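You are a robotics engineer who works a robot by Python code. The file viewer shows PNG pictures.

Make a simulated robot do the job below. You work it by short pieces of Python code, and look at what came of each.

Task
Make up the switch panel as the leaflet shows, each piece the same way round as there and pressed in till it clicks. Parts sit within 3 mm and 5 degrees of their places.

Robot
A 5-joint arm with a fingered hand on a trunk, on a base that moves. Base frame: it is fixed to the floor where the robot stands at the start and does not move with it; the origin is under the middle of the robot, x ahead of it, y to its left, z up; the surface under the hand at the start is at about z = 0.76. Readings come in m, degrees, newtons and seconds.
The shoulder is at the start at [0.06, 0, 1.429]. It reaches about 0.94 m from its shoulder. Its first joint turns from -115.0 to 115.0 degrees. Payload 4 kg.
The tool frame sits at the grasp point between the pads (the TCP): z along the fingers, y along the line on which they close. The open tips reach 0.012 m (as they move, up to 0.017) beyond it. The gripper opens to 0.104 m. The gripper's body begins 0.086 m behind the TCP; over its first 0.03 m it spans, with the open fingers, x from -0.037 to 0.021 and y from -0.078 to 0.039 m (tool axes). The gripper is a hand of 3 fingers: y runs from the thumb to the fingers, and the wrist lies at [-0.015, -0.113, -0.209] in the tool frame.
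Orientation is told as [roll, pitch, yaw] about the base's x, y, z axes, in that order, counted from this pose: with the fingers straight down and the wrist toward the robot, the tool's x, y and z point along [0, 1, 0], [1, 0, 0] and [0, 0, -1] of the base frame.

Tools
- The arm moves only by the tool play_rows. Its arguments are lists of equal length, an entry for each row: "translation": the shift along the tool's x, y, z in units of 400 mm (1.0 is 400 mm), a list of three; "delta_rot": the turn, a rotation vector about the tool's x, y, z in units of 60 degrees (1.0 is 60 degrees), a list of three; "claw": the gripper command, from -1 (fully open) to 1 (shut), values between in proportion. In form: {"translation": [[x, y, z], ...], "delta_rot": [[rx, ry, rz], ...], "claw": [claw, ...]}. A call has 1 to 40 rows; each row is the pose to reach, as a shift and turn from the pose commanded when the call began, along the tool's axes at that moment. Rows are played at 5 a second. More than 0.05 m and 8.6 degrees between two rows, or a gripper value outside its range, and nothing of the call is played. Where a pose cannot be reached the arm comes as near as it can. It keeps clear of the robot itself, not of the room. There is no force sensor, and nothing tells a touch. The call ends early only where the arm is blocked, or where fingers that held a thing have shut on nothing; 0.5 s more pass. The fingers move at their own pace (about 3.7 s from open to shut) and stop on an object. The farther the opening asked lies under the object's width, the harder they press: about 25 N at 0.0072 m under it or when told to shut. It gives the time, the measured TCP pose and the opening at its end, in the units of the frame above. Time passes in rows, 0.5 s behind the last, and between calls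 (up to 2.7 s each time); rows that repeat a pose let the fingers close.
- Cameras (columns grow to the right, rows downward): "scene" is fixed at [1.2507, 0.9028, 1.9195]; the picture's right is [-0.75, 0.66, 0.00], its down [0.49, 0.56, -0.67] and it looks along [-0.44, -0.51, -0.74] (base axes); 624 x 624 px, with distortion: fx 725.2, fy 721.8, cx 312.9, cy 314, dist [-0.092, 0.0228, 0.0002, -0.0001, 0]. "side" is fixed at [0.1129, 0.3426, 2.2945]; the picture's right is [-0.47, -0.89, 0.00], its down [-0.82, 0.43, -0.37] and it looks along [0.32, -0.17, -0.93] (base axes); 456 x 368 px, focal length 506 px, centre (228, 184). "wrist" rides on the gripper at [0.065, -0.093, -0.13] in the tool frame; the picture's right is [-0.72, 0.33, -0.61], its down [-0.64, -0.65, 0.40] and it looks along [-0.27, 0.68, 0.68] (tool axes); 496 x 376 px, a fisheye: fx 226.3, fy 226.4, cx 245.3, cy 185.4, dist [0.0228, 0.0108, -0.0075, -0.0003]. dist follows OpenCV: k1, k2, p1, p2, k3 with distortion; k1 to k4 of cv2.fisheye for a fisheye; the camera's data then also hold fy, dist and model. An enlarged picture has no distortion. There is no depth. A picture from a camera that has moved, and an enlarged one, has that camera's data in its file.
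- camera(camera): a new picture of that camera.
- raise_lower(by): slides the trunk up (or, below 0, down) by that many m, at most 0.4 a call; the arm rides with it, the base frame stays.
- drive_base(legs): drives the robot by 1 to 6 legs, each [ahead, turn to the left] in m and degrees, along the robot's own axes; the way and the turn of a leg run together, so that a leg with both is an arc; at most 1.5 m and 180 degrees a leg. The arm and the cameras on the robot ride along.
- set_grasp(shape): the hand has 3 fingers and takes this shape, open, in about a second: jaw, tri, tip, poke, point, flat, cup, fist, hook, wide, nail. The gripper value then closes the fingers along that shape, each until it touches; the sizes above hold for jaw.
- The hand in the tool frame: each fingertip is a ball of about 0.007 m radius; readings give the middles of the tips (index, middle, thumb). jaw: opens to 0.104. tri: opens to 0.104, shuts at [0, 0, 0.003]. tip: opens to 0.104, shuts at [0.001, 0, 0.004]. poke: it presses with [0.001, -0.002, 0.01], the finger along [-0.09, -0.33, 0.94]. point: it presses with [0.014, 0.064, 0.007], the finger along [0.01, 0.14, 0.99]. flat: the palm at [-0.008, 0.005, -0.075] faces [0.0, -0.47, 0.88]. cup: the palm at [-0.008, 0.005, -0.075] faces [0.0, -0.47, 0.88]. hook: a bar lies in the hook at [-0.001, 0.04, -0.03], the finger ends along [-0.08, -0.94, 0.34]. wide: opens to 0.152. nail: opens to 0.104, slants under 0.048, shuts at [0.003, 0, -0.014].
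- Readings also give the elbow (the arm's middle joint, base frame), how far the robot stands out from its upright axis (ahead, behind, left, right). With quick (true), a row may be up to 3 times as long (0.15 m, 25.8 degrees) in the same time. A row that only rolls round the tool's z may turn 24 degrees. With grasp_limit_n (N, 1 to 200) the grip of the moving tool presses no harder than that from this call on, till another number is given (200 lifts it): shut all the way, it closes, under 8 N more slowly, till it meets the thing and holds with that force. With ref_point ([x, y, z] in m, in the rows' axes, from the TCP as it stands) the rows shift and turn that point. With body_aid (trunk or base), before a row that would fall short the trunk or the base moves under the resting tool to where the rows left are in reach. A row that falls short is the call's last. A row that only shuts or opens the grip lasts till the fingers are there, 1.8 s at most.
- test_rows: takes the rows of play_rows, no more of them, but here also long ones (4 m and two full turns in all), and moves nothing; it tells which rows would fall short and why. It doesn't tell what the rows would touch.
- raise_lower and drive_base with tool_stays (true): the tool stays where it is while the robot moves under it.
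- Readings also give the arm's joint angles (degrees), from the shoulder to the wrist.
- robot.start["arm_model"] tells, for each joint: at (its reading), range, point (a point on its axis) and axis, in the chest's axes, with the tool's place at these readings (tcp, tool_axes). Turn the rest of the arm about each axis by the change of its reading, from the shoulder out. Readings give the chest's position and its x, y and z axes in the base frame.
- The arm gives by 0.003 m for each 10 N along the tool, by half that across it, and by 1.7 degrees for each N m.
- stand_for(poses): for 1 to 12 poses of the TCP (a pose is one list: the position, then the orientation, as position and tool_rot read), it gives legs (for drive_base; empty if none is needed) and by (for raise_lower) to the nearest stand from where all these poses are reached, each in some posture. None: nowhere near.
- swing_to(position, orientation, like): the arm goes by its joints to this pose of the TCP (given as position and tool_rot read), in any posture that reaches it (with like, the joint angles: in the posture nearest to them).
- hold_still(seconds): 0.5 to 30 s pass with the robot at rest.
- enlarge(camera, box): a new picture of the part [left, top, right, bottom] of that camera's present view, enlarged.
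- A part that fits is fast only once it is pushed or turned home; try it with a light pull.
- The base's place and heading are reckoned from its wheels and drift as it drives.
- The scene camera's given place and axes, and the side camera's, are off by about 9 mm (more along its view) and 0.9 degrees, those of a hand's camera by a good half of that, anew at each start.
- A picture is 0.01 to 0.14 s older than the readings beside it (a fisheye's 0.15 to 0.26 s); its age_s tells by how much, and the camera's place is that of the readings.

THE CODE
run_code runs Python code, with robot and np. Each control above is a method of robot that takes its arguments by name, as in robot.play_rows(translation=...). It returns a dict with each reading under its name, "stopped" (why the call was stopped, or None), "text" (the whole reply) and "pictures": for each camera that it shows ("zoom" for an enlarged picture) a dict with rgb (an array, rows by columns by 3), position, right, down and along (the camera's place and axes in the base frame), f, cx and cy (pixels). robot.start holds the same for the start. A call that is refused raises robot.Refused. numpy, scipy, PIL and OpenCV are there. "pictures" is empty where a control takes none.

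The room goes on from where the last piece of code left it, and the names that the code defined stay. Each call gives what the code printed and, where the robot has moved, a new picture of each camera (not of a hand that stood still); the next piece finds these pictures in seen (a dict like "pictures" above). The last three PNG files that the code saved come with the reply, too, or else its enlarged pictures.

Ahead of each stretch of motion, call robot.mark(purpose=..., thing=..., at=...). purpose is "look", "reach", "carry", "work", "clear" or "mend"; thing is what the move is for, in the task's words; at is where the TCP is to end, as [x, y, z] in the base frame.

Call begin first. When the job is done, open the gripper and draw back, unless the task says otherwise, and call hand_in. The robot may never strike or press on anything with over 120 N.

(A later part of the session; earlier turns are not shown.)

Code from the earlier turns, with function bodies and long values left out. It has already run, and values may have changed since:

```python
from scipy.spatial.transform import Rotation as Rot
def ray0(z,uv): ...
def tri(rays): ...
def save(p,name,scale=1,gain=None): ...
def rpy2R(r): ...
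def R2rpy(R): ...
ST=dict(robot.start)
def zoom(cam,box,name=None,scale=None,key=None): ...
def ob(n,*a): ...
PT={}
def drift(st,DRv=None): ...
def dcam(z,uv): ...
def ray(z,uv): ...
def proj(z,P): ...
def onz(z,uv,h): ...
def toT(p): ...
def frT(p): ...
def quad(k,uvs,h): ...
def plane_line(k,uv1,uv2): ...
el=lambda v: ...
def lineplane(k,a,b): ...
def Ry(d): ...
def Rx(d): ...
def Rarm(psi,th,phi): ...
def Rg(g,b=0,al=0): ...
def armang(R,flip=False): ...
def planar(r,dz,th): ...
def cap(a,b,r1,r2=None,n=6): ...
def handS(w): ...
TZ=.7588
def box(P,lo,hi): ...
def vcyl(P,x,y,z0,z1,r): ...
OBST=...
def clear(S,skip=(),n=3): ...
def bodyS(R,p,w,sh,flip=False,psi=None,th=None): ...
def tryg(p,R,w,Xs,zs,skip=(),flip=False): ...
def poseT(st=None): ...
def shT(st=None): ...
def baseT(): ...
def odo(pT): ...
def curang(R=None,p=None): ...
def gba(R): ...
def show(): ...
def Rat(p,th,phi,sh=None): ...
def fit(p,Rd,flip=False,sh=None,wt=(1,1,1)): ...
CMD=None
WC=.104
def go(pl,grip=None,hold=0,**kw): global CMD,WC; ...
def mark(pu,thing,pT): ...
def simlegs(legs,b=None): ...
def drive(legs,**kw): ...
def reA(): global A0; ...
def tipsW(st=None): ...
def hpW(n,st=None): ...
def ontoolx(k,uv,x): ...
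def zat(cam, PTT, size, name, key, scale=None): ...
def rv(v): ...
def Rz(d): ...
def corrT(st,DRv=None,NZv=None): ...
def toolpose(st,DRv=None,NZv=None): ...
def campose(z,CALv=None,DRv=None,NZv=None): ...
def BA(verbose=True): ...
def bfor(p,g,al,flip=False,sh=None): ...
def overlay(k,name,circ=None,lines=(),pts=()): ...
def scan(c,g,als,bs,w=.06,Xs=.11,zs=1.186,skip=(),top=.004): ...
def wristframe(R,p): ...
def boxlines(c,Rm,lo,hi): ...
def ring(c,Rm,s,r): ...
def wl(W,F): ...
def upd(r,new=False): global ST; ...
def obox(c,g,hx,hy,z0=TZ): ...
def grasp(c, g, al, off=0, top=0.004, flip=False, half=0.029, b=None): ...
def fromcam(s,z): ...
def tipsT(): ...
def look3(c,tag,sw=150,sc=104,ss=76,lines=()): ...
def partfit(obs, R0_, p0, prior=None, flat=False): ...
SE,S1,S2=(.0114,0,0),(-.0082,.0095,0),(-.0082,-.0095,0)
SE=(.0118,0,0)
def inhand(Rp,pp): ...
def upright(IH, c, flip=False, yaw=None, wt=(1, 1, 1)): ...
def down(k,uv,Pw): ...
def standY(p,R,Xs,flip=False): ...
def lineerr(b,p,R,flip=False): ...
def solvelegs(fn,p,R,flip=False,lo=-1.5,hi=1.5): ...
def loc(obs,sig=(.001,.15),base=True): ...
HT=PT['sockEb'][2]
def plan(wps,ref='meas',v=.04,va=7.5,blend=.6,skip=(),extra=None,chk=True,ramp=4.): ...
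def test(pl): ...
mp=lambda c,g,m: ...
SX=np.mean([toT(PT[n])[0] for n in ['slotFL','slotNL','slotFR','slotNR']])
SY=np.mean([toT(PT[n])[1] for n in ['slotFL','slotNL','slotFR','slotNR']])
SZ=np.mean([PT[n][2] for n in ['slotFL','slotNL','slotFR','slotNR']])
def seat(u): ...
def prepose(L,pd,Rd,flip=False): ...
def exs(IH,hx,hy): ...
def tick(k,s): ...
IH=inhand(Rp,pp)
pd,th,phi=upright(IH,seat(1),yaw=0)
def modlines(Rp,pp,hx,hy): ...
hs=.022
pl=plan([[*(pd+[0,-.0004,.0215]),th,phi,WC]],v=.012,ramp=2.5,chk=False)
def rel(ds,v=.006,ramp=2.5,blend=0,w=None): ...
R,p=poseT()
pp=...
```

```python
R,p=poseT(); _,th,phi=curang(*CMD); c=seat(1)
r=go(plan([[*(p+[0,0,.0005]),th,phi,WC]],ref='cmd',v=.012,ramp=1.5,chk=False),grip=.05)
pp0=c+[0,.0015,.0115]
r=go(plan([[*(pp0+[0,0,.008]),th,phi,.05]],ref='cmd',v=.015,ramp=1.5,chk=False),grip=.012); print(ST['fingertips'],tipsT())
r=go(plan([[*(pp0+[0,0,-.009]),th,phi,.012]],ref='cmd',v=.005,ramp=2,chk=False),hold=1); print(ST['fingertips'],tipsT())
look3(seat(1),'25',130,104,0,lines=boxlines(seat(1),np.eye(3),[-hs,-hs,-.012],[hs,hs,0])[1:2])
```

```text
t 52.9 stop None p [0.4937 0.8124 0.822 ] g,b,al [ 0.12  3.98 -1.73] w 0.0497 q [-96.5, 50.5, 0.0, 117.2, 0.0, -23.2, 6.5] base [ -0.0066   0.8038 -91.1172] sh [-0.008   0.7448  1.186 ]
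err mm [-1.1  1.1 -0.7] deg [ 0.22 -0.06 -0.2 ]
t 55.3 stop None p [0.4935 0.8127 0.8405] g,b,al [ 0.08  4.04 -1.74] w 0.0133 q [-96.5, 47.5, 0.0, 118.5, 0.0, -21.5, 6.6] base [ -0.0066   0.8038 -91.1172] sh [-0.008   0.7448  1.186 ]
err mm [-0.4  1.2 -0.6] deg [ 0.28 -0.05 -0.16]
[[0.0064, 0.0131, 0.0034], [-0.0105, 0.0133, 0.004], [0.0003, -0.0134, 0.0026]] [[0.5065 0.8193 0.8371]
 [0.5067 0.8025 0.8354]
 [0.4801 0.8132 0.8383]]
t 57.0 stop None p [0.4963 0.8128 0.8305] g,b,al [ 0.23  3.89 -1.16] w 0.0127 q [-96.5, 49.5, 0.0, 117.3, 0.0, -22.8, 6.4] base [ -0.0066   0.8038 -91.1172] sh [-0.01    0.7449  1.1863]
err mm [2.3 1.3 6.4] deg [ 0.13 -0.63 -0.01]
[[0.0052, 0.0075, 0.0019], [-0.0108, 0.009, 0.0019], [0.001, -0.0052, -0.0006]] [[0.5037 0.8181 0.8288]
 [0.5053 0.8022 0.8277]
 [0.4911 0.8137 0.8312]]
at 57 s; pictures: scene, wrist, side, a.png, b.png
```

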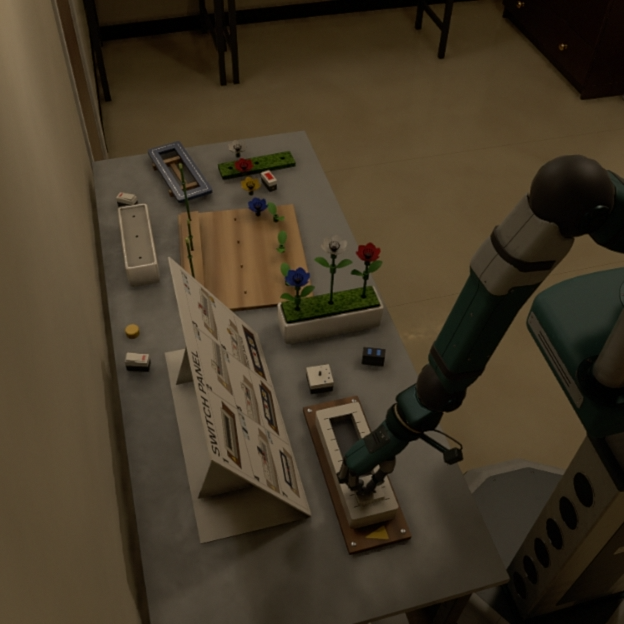

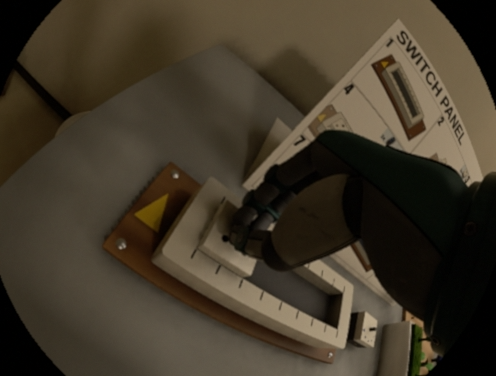

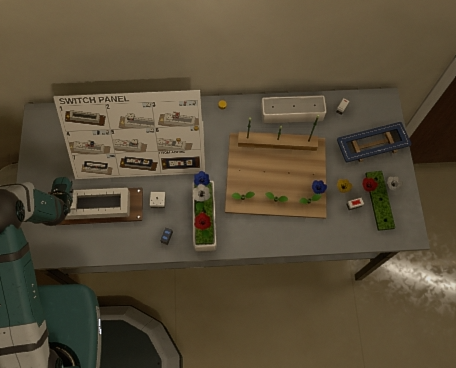

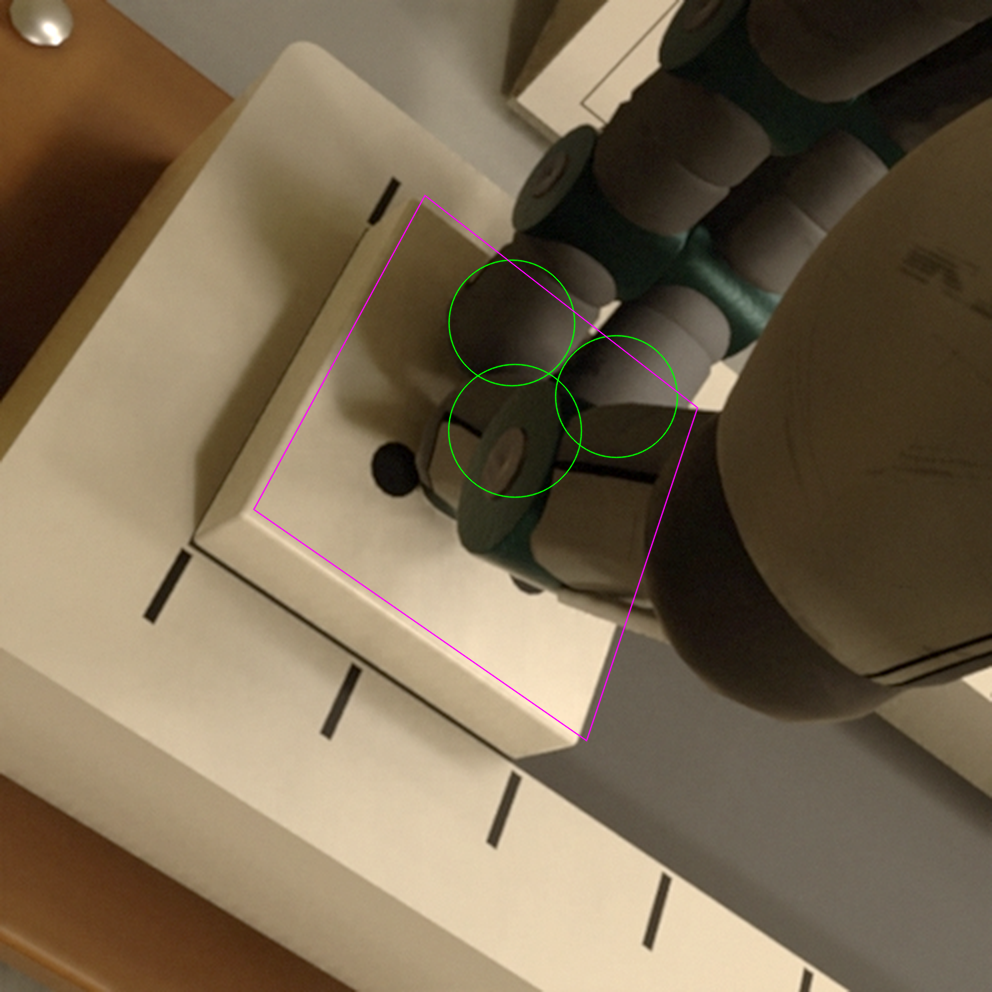

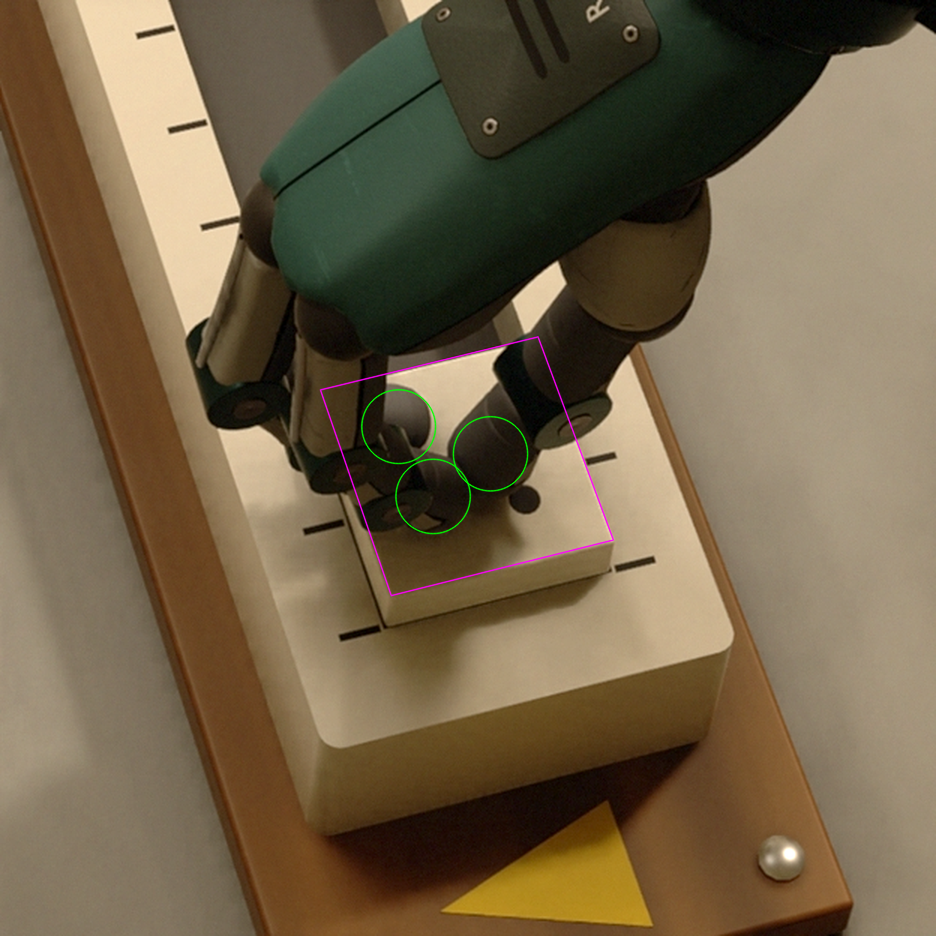

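```python
r=go(plan([[*(pp0+[0,0,.004]),th,phi,.012]],ref='cmd',v=.015,ramp=1.5,chk=False),grip=.053)
pq=c+[0,.001,.0003]
r=go(plan([[*pq,th,phi,.053]],ref='cmd',v=.012,ramp=2,chk=False),grip=.036,grasp_limit_n=3); print(ST['fingertips'],tipsT())
r=go(rel([[0,0,.003]],v=.002,ramp=1),hold=1); print(ST['fingertips'],tipsT())
look3(seat(1),'26',130,104,0,lines=boxlines(seat(1),np.eye(3),[-hs,-hs,-.012],[hs,hs,0])[1:2])
```

```text
t 58.3 stop None p [0.4932 0.8135 0.8363] g,b,al [ 0.07  4.01 -1.69] w 0.0521 q [-96.5, 48.1, 0.0, 118.3, 0.0, -21.9, 6.6] base [ -0.0066   0.8038 -91.1172] sh [-0.0107  0.7439  1.186 ]
err mm [-0.8  2.  -0.8] deg [ 0.25 -0.1  -0.14]
t 60.2 stop None p [0.4942 0.8124 0.8216] g,b,al [ 0.21  4.   -1.52] w 0.0439 q [-96.5, 50.6, 0.0, 117.3, 0.0, -23.6, 6.5] base [ -0.0066   0.8038 -91.1172] sh [-0.0106  0.7439  1.186 ]
err mm [ 0.2  1.4 -0.3] deg [ 0.24 -0.27 -0.05]
[[0.006, 0.0271, 0.0038], [-0.0114, 0.0282, 0.003], [-0.0001, -0.029, 0.0032]] [[0.5212 0.8187 0.8175]
 [0.5223 0.8013 0.817 ]
 [0.4651 0.8124 0.8191]]
t 61.1 stop None p [0.494  0.8129 0.824 ] g,b,al [ 0.04  3.99 -1.85] w 0.0429 q [-96.5, 50.3, 0.0, 117.3, 0.0, -23.0, 6.6] base [ -0.0066   0.8038 -91.1172] sh [-0.0101  0.7437  1.1859]
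err mm [ 0.1  1.9 -0.9] deg [ 0.23  0.06 -0.22]
[[0.006, 0.0271, 0.0038], [-0.0112, 0.0284, 0.0043], [-0.0005, -0.0284, 0.0032]] [[0.521  0.8191 0.8198]
 [0.5223 0.802  0.818 ]
 [0.4655 0.8126 0.8217]]
at 61 s; pictures: scene, wrist, side, a.png, b.png
```

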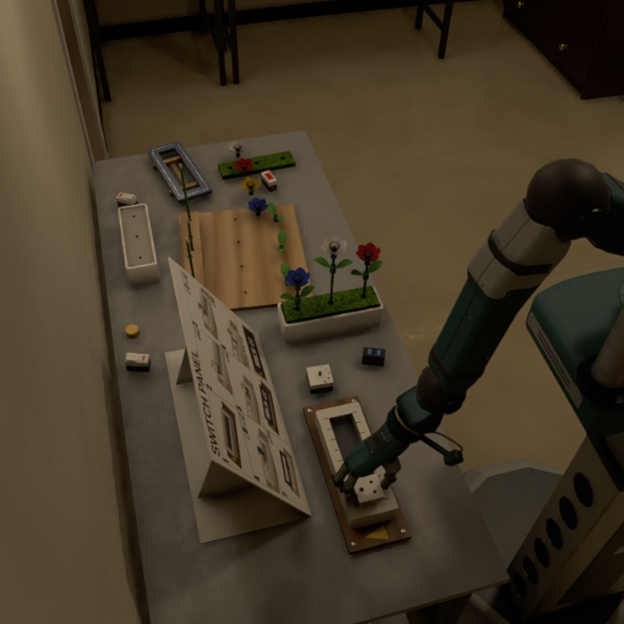

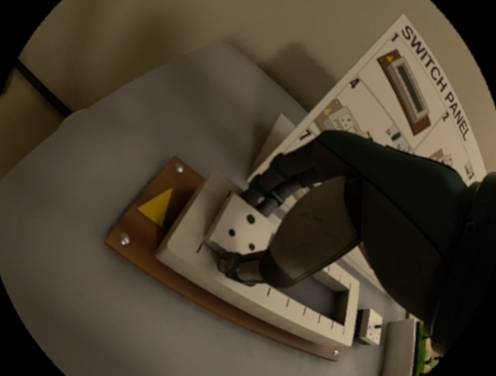

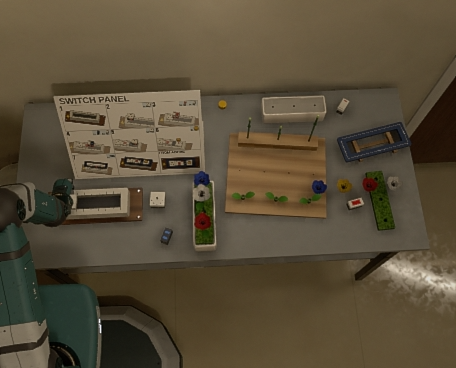

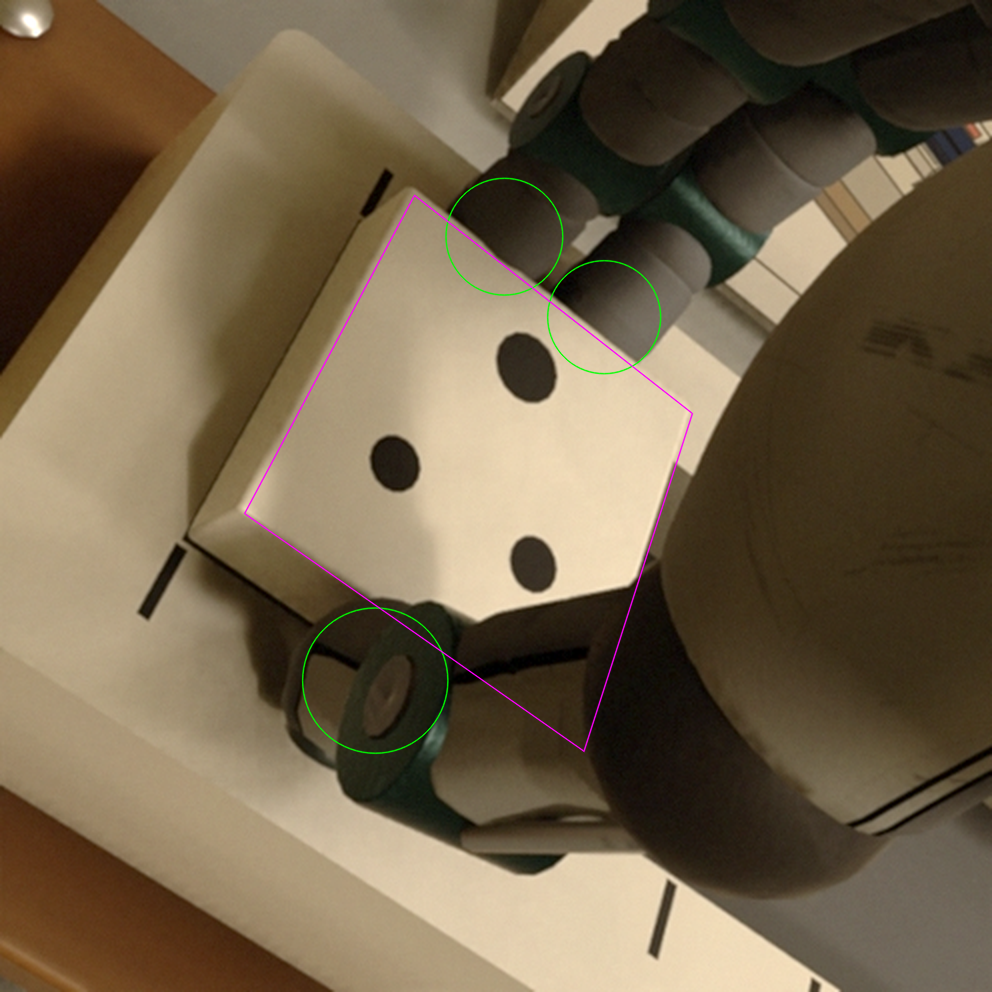

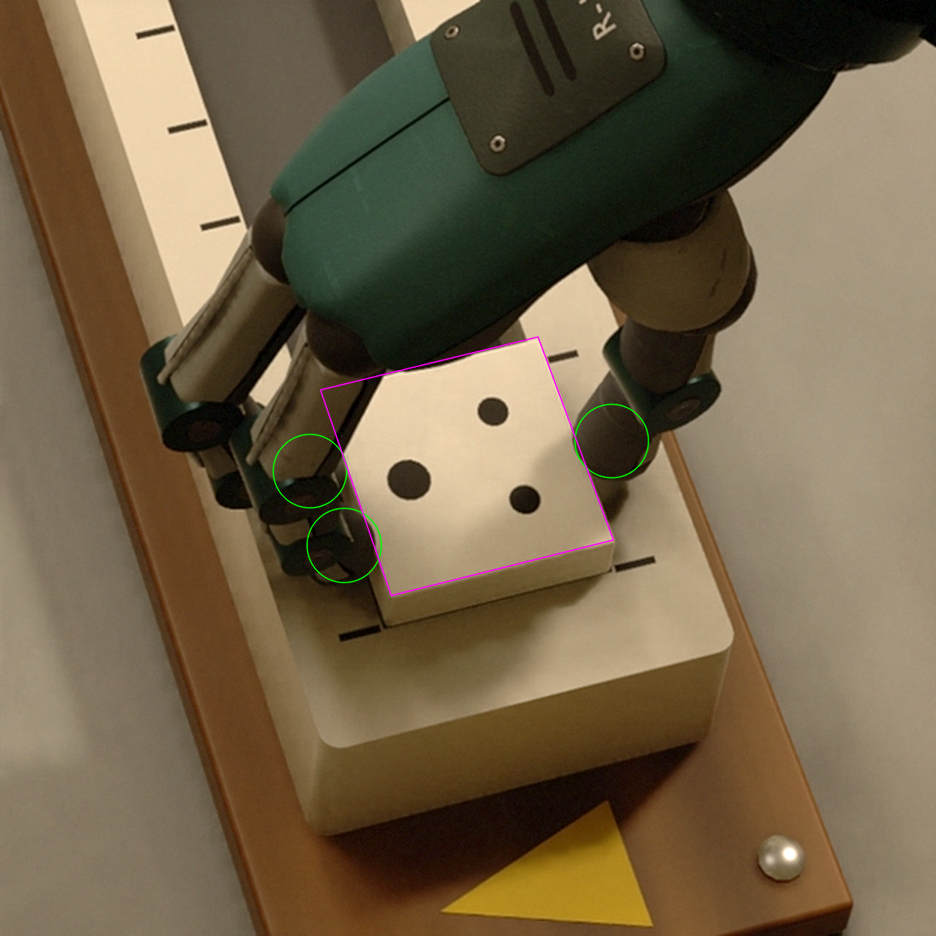

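```python
OBST['socket']=obox(seat(1),0,hs,hs); OBST['housing']=lambda P:box(P,[SX-.0405,SY-.113,TZ],[SX+.0405,SY+.113,SZ])
hn=.01075
q1=quad('c2',[(200,652),(61,616),(96,572),(233,607)],HT);q2=quad('s4',[(160,166),(215,76),(266,101),(212,192)],HT); SWB=(q1+q2).mean(0)/2
zat('scene',SWB,104,None,'t'); overlay('t','a.png',lines=modlines(Rz(-34.4),SWB,hs,hn)[1:2]); zat('side',SWB,76,None,'t'); overlay('t','b.png',lines=modlines(Rz(-34.4),SWB,hs,hn)[1:2])
OBST['swB']=obox(SWB+[0,0,.004],-34.4,hs,hn)
Rd=Rg(-34.4,13); L=solvelegs(lambda x:[[x,0],[.13,44]],SWB,Rd)
p1,th1,phi1=prepose(L,SWB+[-.12,.04,.26],Rd); print(p1)
R,p=poseT()
pl=plan([[*(p+[0,0,.004]),th,phi,.056],[*(p+[0,0,.08]),th,phi,.064],[.50,.62,1.05,th1,phi1,.064],[.42,.38,1.06,th1,phi1,.064],[*p1,th1,phi1,.064]],skip=('socket','housing'),blend=1); print(test(pl),pl['Q'][:3])
```

```text
c2 c [ 0.8074 -0.0884  0.7919] e1 0.0448 -34.8 e2 0.0211 -123.1
s4 c [ 0.8071 -0.0887  0.7919] e1 0.0447 -34.4 e2 0.021 -123.6
legs [[0.5214, 0.0], [0.13, 44.0]] 
 [[ -0.0168   0.2825 -91.1172]
 [  0.0284   0.1641 -47.1172]] r 0.6400702612078588 psi -17.783129221247343
[0.3196 0.1932 1.0519]
23 rows; clearance [((48, 12), 'flW'), ((56, 0), 'plate'), ((68, 0), 'table'), ((82, 0), 'gusset')]
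True [[ 0.494   0.8122  0.8393 35.3682  6.8935  0.0435]
 [ 0.4941  0.8091  0.8697 35.4432  6.8975  0.0554]
 [ 0.4945  0.7959  0.9052 35.6931  7.7847  0.0623]]
at 61 s; pictures: scene, wrist, side, a.png, b.png
```

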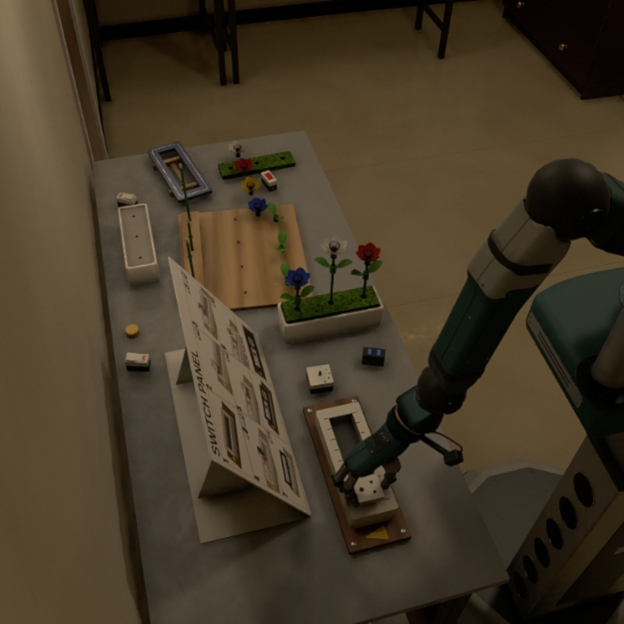

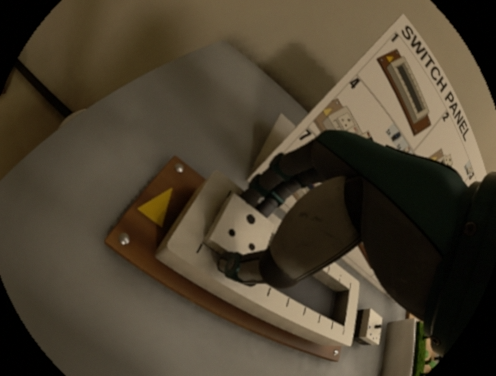

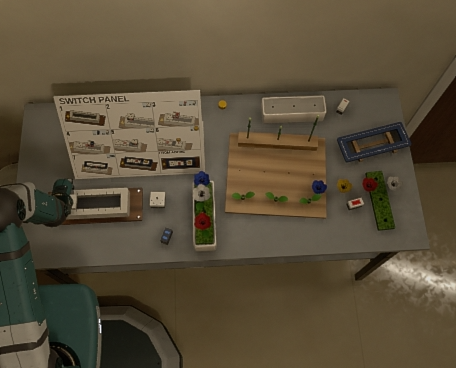

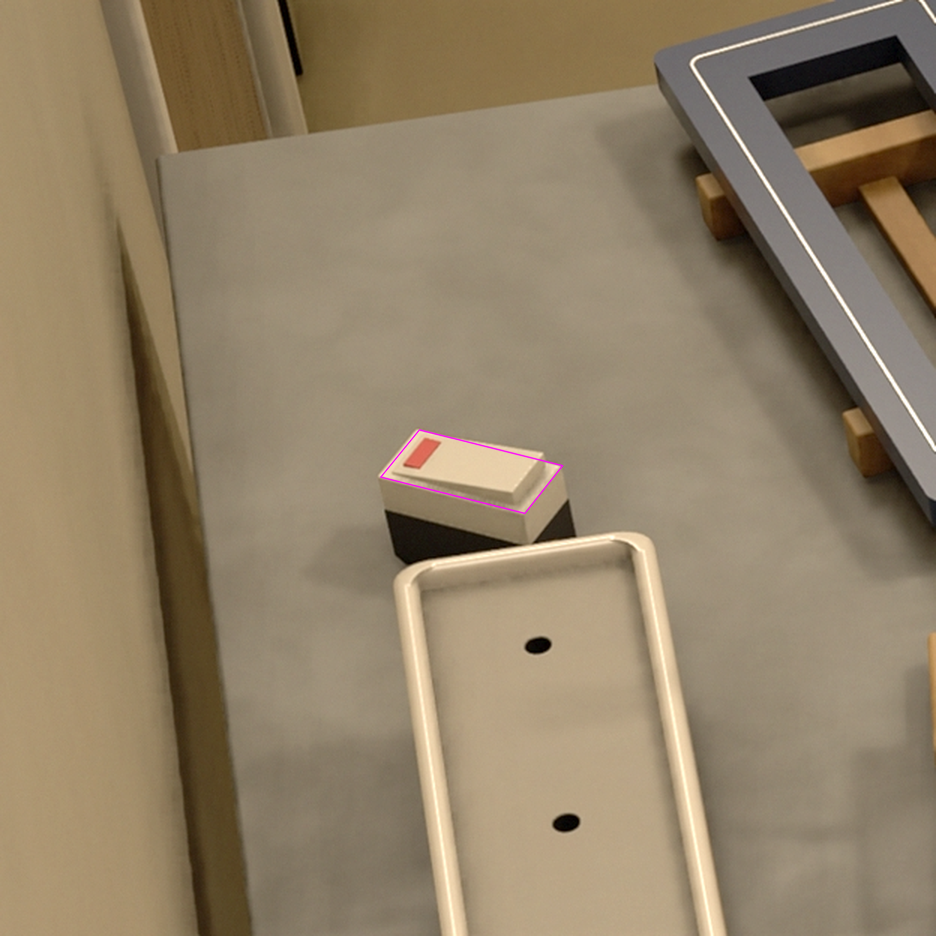

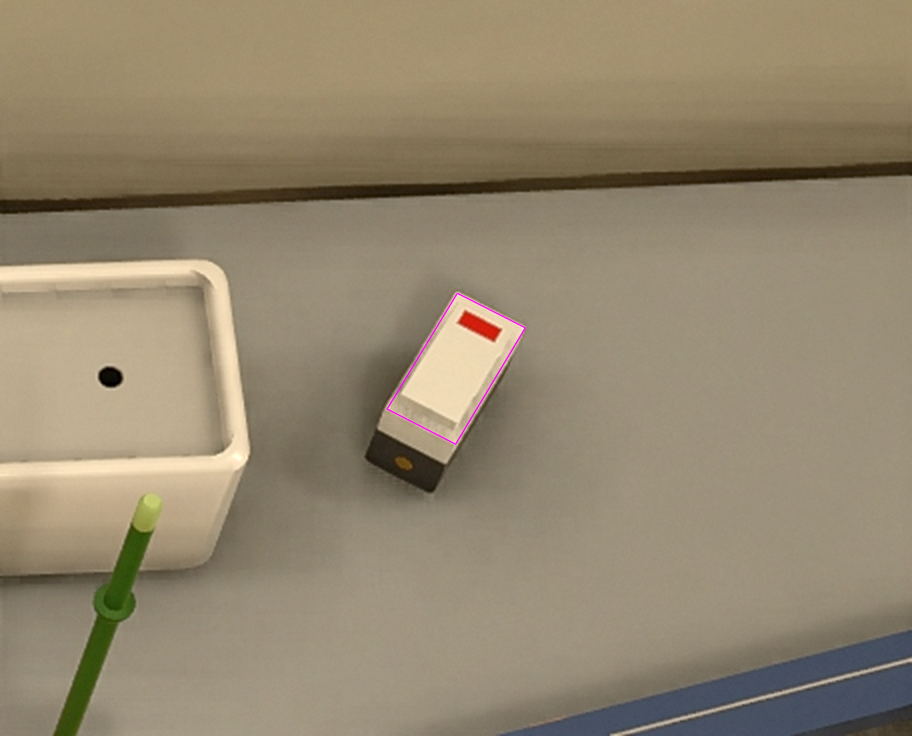

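```python
def go(pl,grip=None,hold=0,pre=None,**kw):
    global CMD,WC
    rows={k:list(v) for k,v in pl['rows'].items()}; w=pl['w']
    if pre is not None:
        rows['translation'].insert(0,[0,0,0]); rows['delta_rot'].insert(0,[0,0,0]); rows['claw'].insert(0,float(1-pre/.052))
    if grip is not None: w=grip; hold=max(hold,1)
    for _ in range(hold):
        rows['translation'].append(rows['translation'][-1]); rows['delta_rot'].append(rows['delta_rot'][-1]); rows['claw'].append(float(1-w/.052))
    r=robot.play_rows(**rows,**kw); CMD=pl['end']; WC=w; upd(r)
    R,p=poseT(); print('err mm',np.round((p-CMD[1])*1000,1),'deg',np.round(np.degrees(Rot.from_matrix(R@CMD[0].T).as_rotvec()),2))
    if r['stopped']: raise RuntimeError(r['text'])
    return r
WC=.056
pl=plan([[*(p+[0,0,.08]),th,phi,.064],[.50,.62,1.05,th1,phi1,.064],[.42,.38,1.06,th1,phi1,.064],[*p1,th1,phi1,.064]],skip=('socket','housing'),blend=1)
mark('reach','rocker switch module',SWB); r=go(pl,pre=.056,grasp_limit_n=15); r=drive(L)
def lookhand(tag,wc,sw=170,sc=150,ss=90):
    R,p=poseT(); c=p+R@[0,-.02,-.07]
    if sw: zat('wrist',wc,sw,'a.png','w'+tag)
    if sc: zat('scene',c,sc,'b.png','c'+tag); print('c',np.round(proj('c'+tag,[hpW(n) for n in('sc1','sc2','sc3','sc4','led')])).tolist())
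    if ss: zat('side',c,ss,'c.png','s'+tag); print('s',np.round(proj('s'+tag,[hpW(n) for n in('sc1','sc2','sc3','sc4','led')])).tolist())
lookhand('27',[.72,-.1,.79],170,110,76)
```

```text
23 rows; clearance [((48, 12), 'flW'), ((55, 0), 'plate'), ((68, 0), 'table'), ((76, 0), 'leaflet')]
t 66.9 stop None p [0.3228 0.1907 1.0516] g,b,al [-78.12  12.97  -0.1 ] w 0.0616 q [-29.6, 33.8, 0.0, 95.2, 0.0, 12.1, 20.9] base [ -0.0066   0.8038 -91.1172] sh [-0.0108  0.7436  1.186 ]
err mm [ 3.2 -2.5 -0.3] deg [ 0.09  0.04 -0.03]
t 72.0 stop None p [ 0.6859 -0.061   1.0526] g,b,al [-34.51  13.08   0.09] w 0.0616 q [-29.6, 33.7, 0.0, 95.4, 0.0, 11.9, 20.9] base [  0.0231   0.1589 -47.6172] sh [0.0646 0.1135 1.1856]
c [[390.0, 283.0], [479.0, 229.0], [434.0, 258.0], [522.0, 203.0], [607.0, 343.0]]
s [[577.0, 204.0], [567.0, 253.0], [671.0, 266.0], [663.0, 315.0], [152.0, 299.0]]
at 72 s; pictures: scene, wrist, side, a.png, b.png, c.png
```

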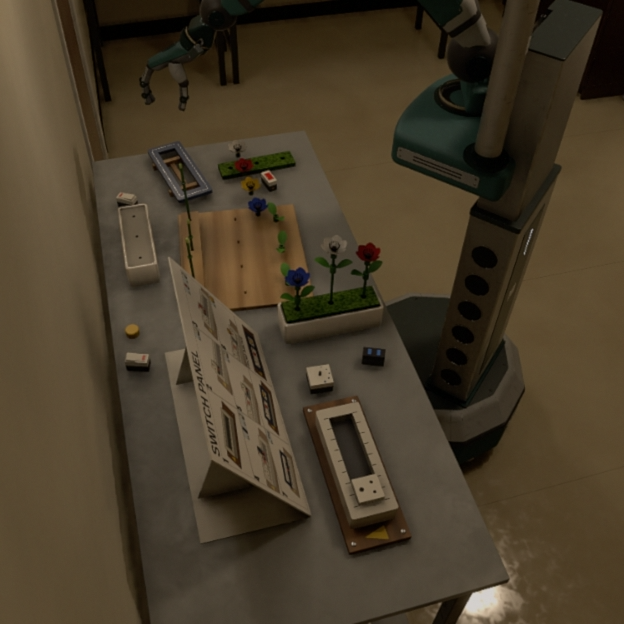

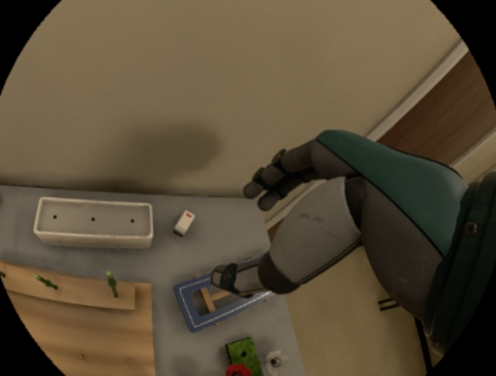

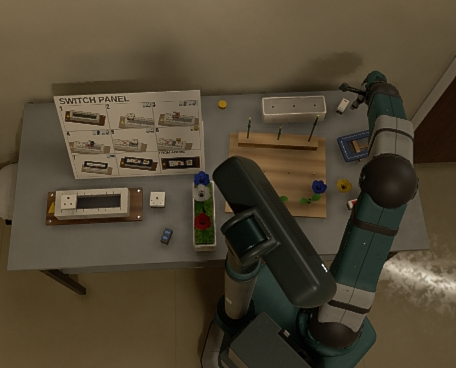

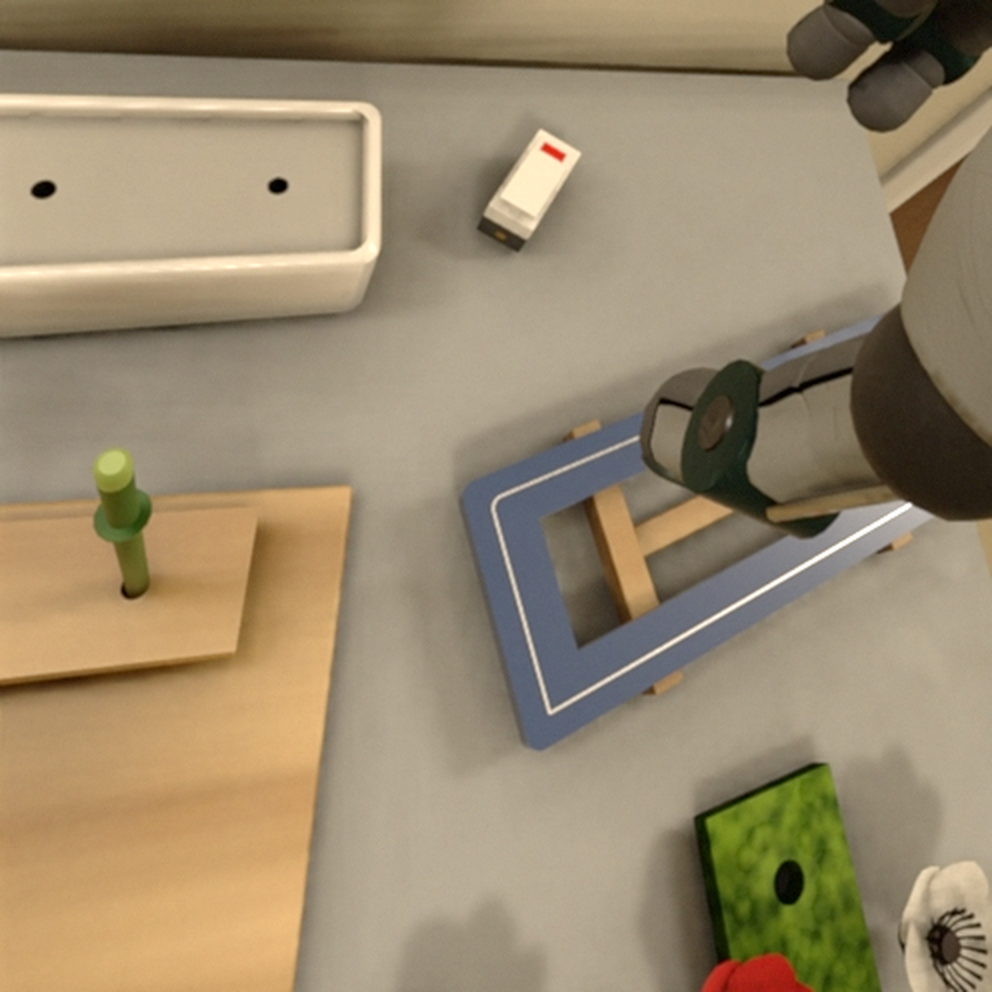

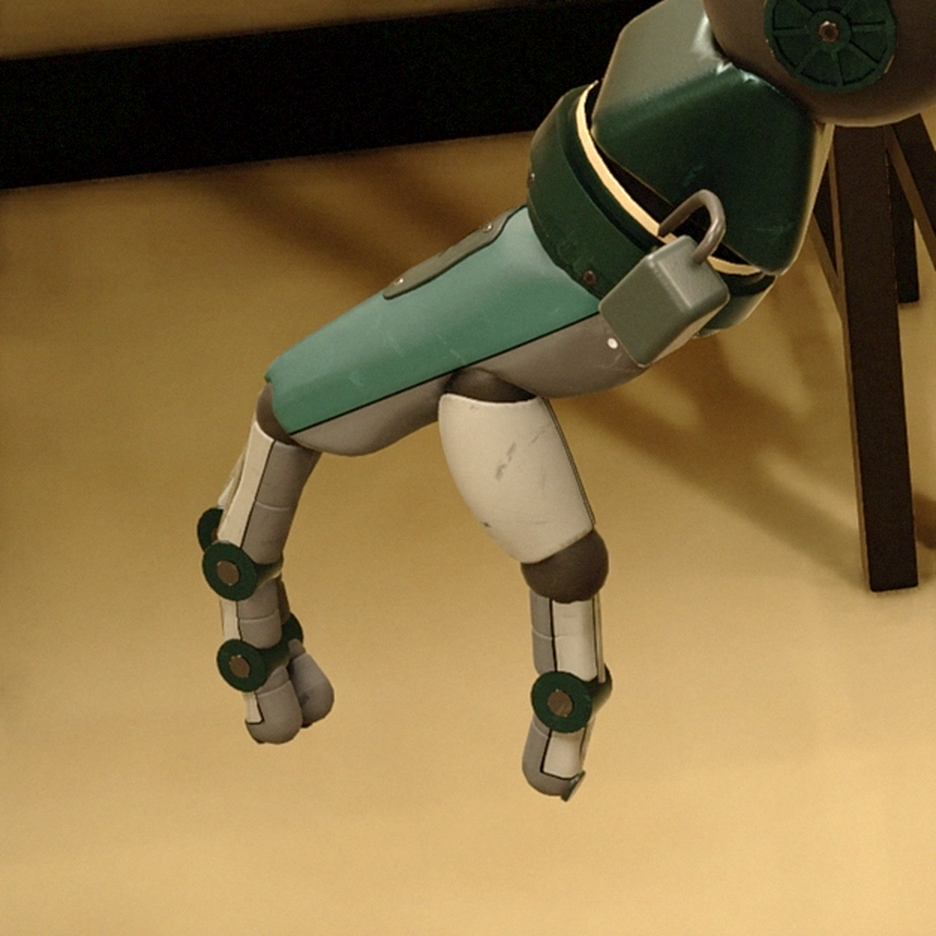

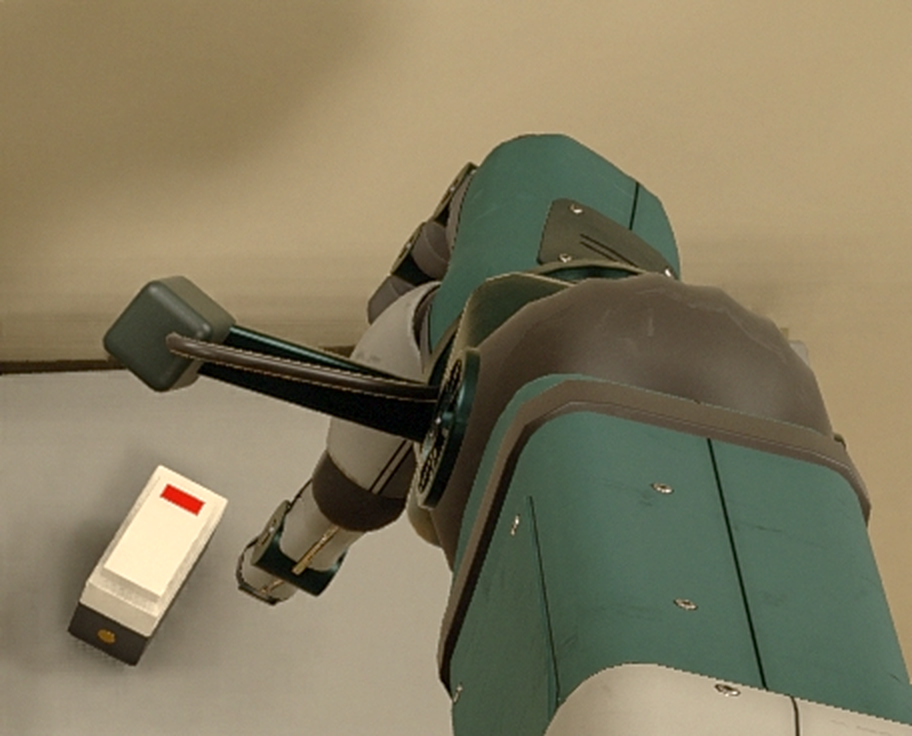

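```python
loc([('c27',(398,282),'sc1'),('c27',(488,228),'sc2'),('c27',(612,343),'led'),('s27',(576,209),'sc1'),('s27',(565,258),'sc2'),('w27',(553,151),'swBred'),('w27',(540,519),'frFL'),('w27',(579,649),'frNL'),('w27',(789,882),'hole1')])
pg,th,phi=grasp(SWB,-34.3,-1,top=.004)
pl=plan([[*(pg+[-.015,.005,.12]),th,phi,.062],[*(pg+[0,0,.018]),th,phi,.062]],blend=1); assert test(pl)
mark('reach','rocker switch module',pg); r=go(pl,hold=1)
look3(SWB+[0,0,.035],'28',150,110,76,lines=modlines(Rz(-34.3),SWB,hs,hn)[1:2])
```

```text
res [0.2 0.2 0.2 0.3 0.3 0.5 0.3 0.3 0.5] drift [-0.0042  0.002   0.238 ] nz [ 0.      0.      0.0004  0.0901 -0.2213 -0.002 ] moved [-0.0014  0.0009  0.0004]
t 72.0 stop None p [ 0.6845 -0.0601  1.0531] g,b,al [-35.03  13.31   0.13] w 0.0616 q [-29.6, 33.7, 0.0, 95.4, 0.0, 11.9, 20.9] base [  0.0237   0.1658 -48.1353] sh [0.0648 0.12   1.1856]
b 12.8 th 37.9 phi 21.1 [-0.0013  0.0004 -0.001 ] tips [[29.9, 8.5, -4.1], [29.8, -8.5, -7.4], [-29.8, 2.1, -4.0]]
10 rows; clearance [((11, 9), 'swB'), ((30, 7), 'pot'), ((36, 9), 'table'), ((47, 7), 'frame')]
t 74.6 stop None p [ 0.8095 -0.0903  0.8091] g,b,al [-34.36  13.    -1.08] w 0.0616 q [-30.4, 83.3, 0.0, 42.4, 0.0, 16.5, 21.1] base [  0.0237   0.1658 -48.1353] sh [0.0649 0.1201 1.1856]
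err mm [ 0.7 -2.3 -0.1] deg [ 0.25 -0.07 -0.06]
at 75 s; pictures: scene, wrist, side, a.png, b.png, c.png
```

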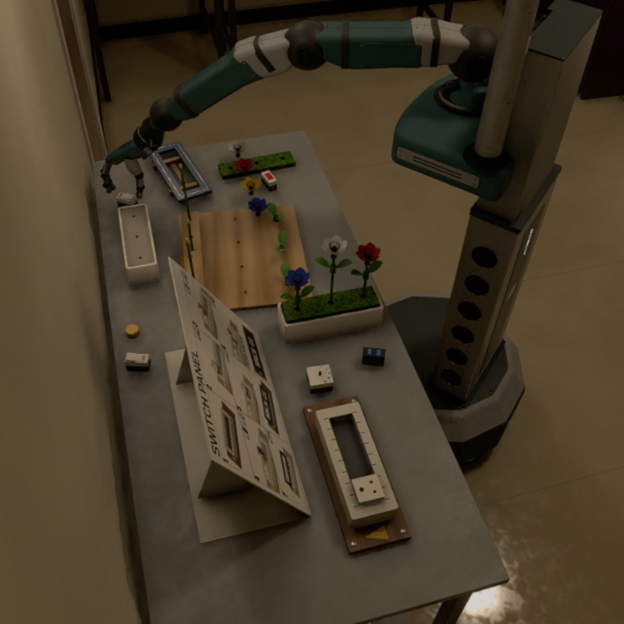

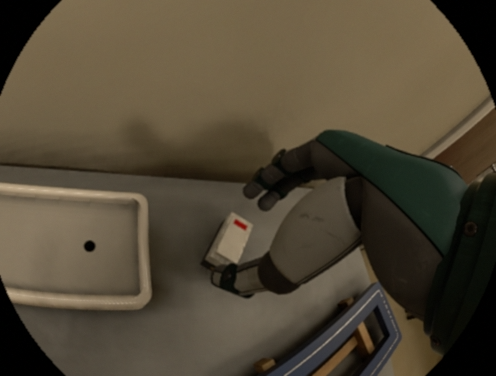

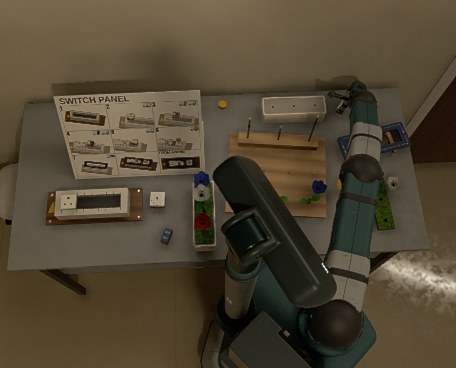

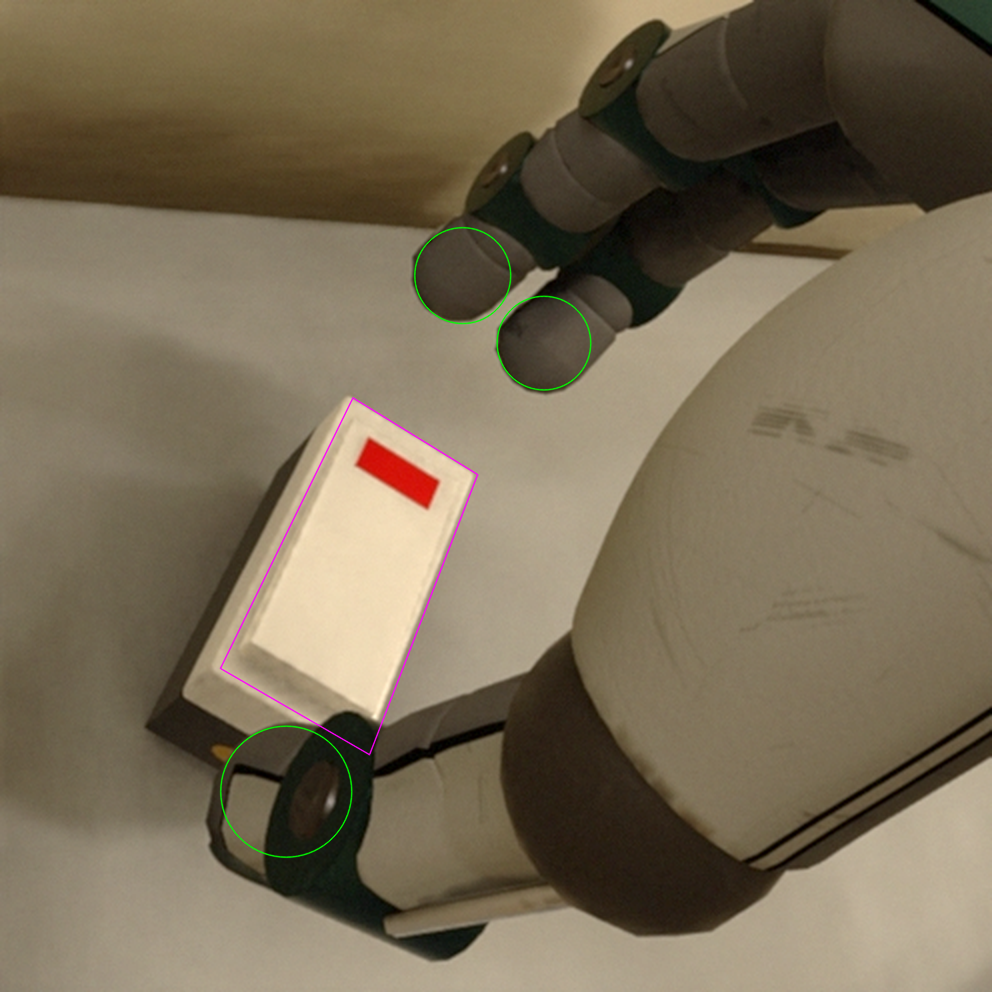

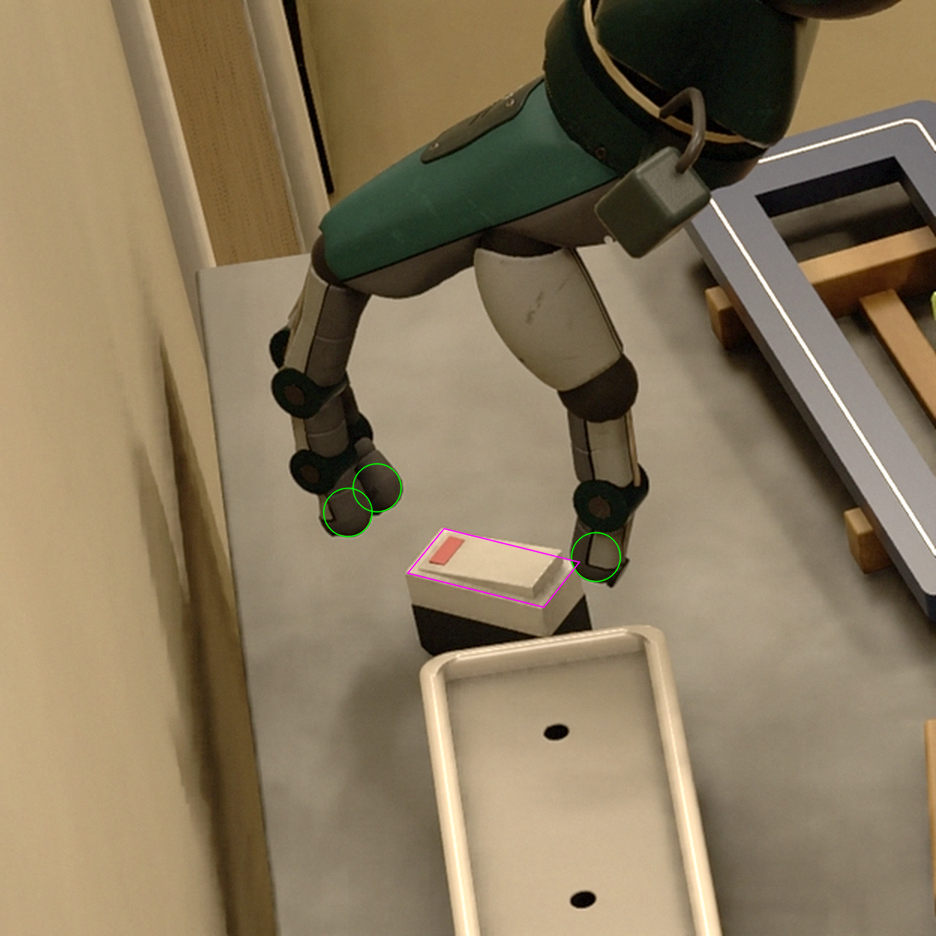

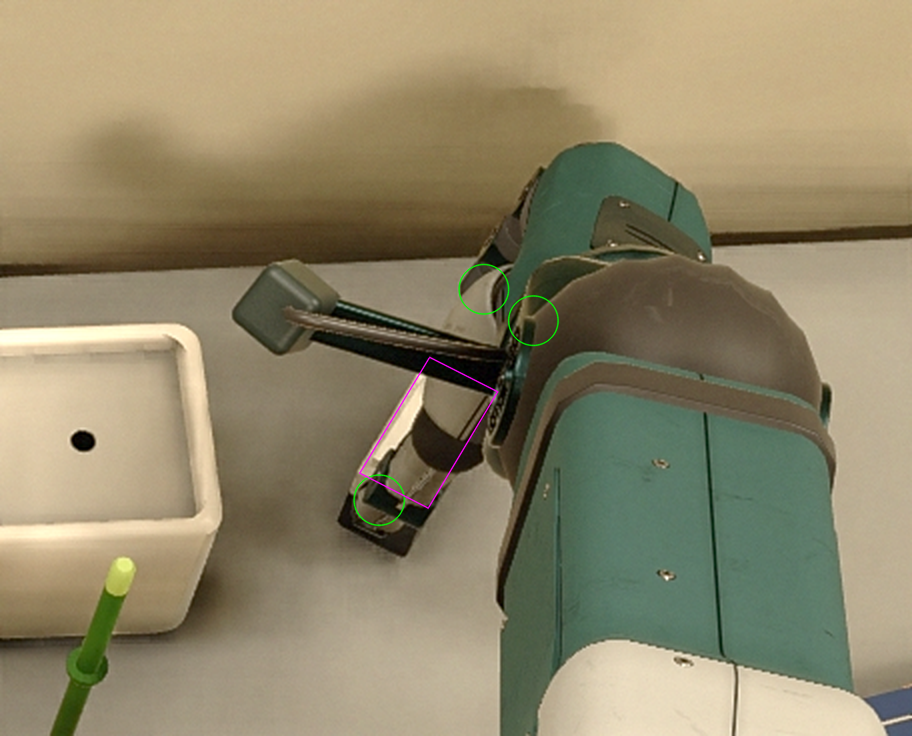

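```python
g=-34.3
RED=(toT(PT['swBred'])-SWB)@Rz(g); print(RED)
loc([('c28',(435,146),'sc1'),('c28',(510,102),'sc2'),('c28',(609,240),'led'),('s28',(624,205),'sc1'),('w28',(398,474),'swBred'),('w28',(349,395),mp(SWB,g,(hs,hn,0))),('w28',(477,474),mp(SWB,g,(hs,-hn,0))),('w28',(182,694),mp(SWB,g,(-hs,hn,-.012)))])
pg,th,phi=grasp(SWB,g,-1,top=.004)
pl=plan([[*pg,th,phi,.053]],v=.012,ramp=2.5); r=go(pl)
look3(SWB,'29',110,0,0,lines=modlines(Rz(g),SWB,hs,hn)[1:2]); print((tipsT()-SWB)@Rz(g))
```

```text
[0.0145 0.0002 0.0024]
res [0.3 0.3 0.1 0.4 0.7 0.2 0.5 0.1] drift [-0.0061 -0.0006  0.4012] nz [-0.     -0.      0.      0.0242 -0.0868  0.0008] moved [ 0.0001 -0.0009 -0.0004]
t 74.6 stop None p [ 0.8096 -0.0912  0.8087] g,b,al [-34.2   12.85  -1.1 ] w 0.0616 q [-30.4, 83.3, 0.0, 42.4, 0.0, 16.5, 21.1] base [  0.0231   0.1627 -47.9721] sh [0.0645 0.117  1.1856]
b 12.9 th 37.9 phi 21.3 [-0.0013  0.0004 -0.001 ] tips [[29.9, 8.5, -4.1], [29.8, -8.5, -7.5], [-29.8, 2.1, -4.0]]
4 rows; clearance [((1, 3), 'swB'), ((19, 3), 'table'), ((32, 2), 'pot')]
t 75.6 stop None p [ 0.8073 -0.0868  0.791 ] g,b,al [-34.25  12.87  -1.08] w 0.0532 q [-30.6, 85.3, 0.0, 41.5, 0.0, 15.4, 21.2] base [  0.0231   0.1627 -47.9721] sh [0.0646 0.117  1.1856]
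err mm [-1.5  1.3 -0.2] deg [-0.01  0.1   0.06]
[[ 0.0318  0.0082 -0.004 ]
 [ 0.0325 -0.0079 -0.0083]
 [-0.0355  0.0024 -0.0033]]
at 76 s; pictures: scene, wrist, side, a.png
```

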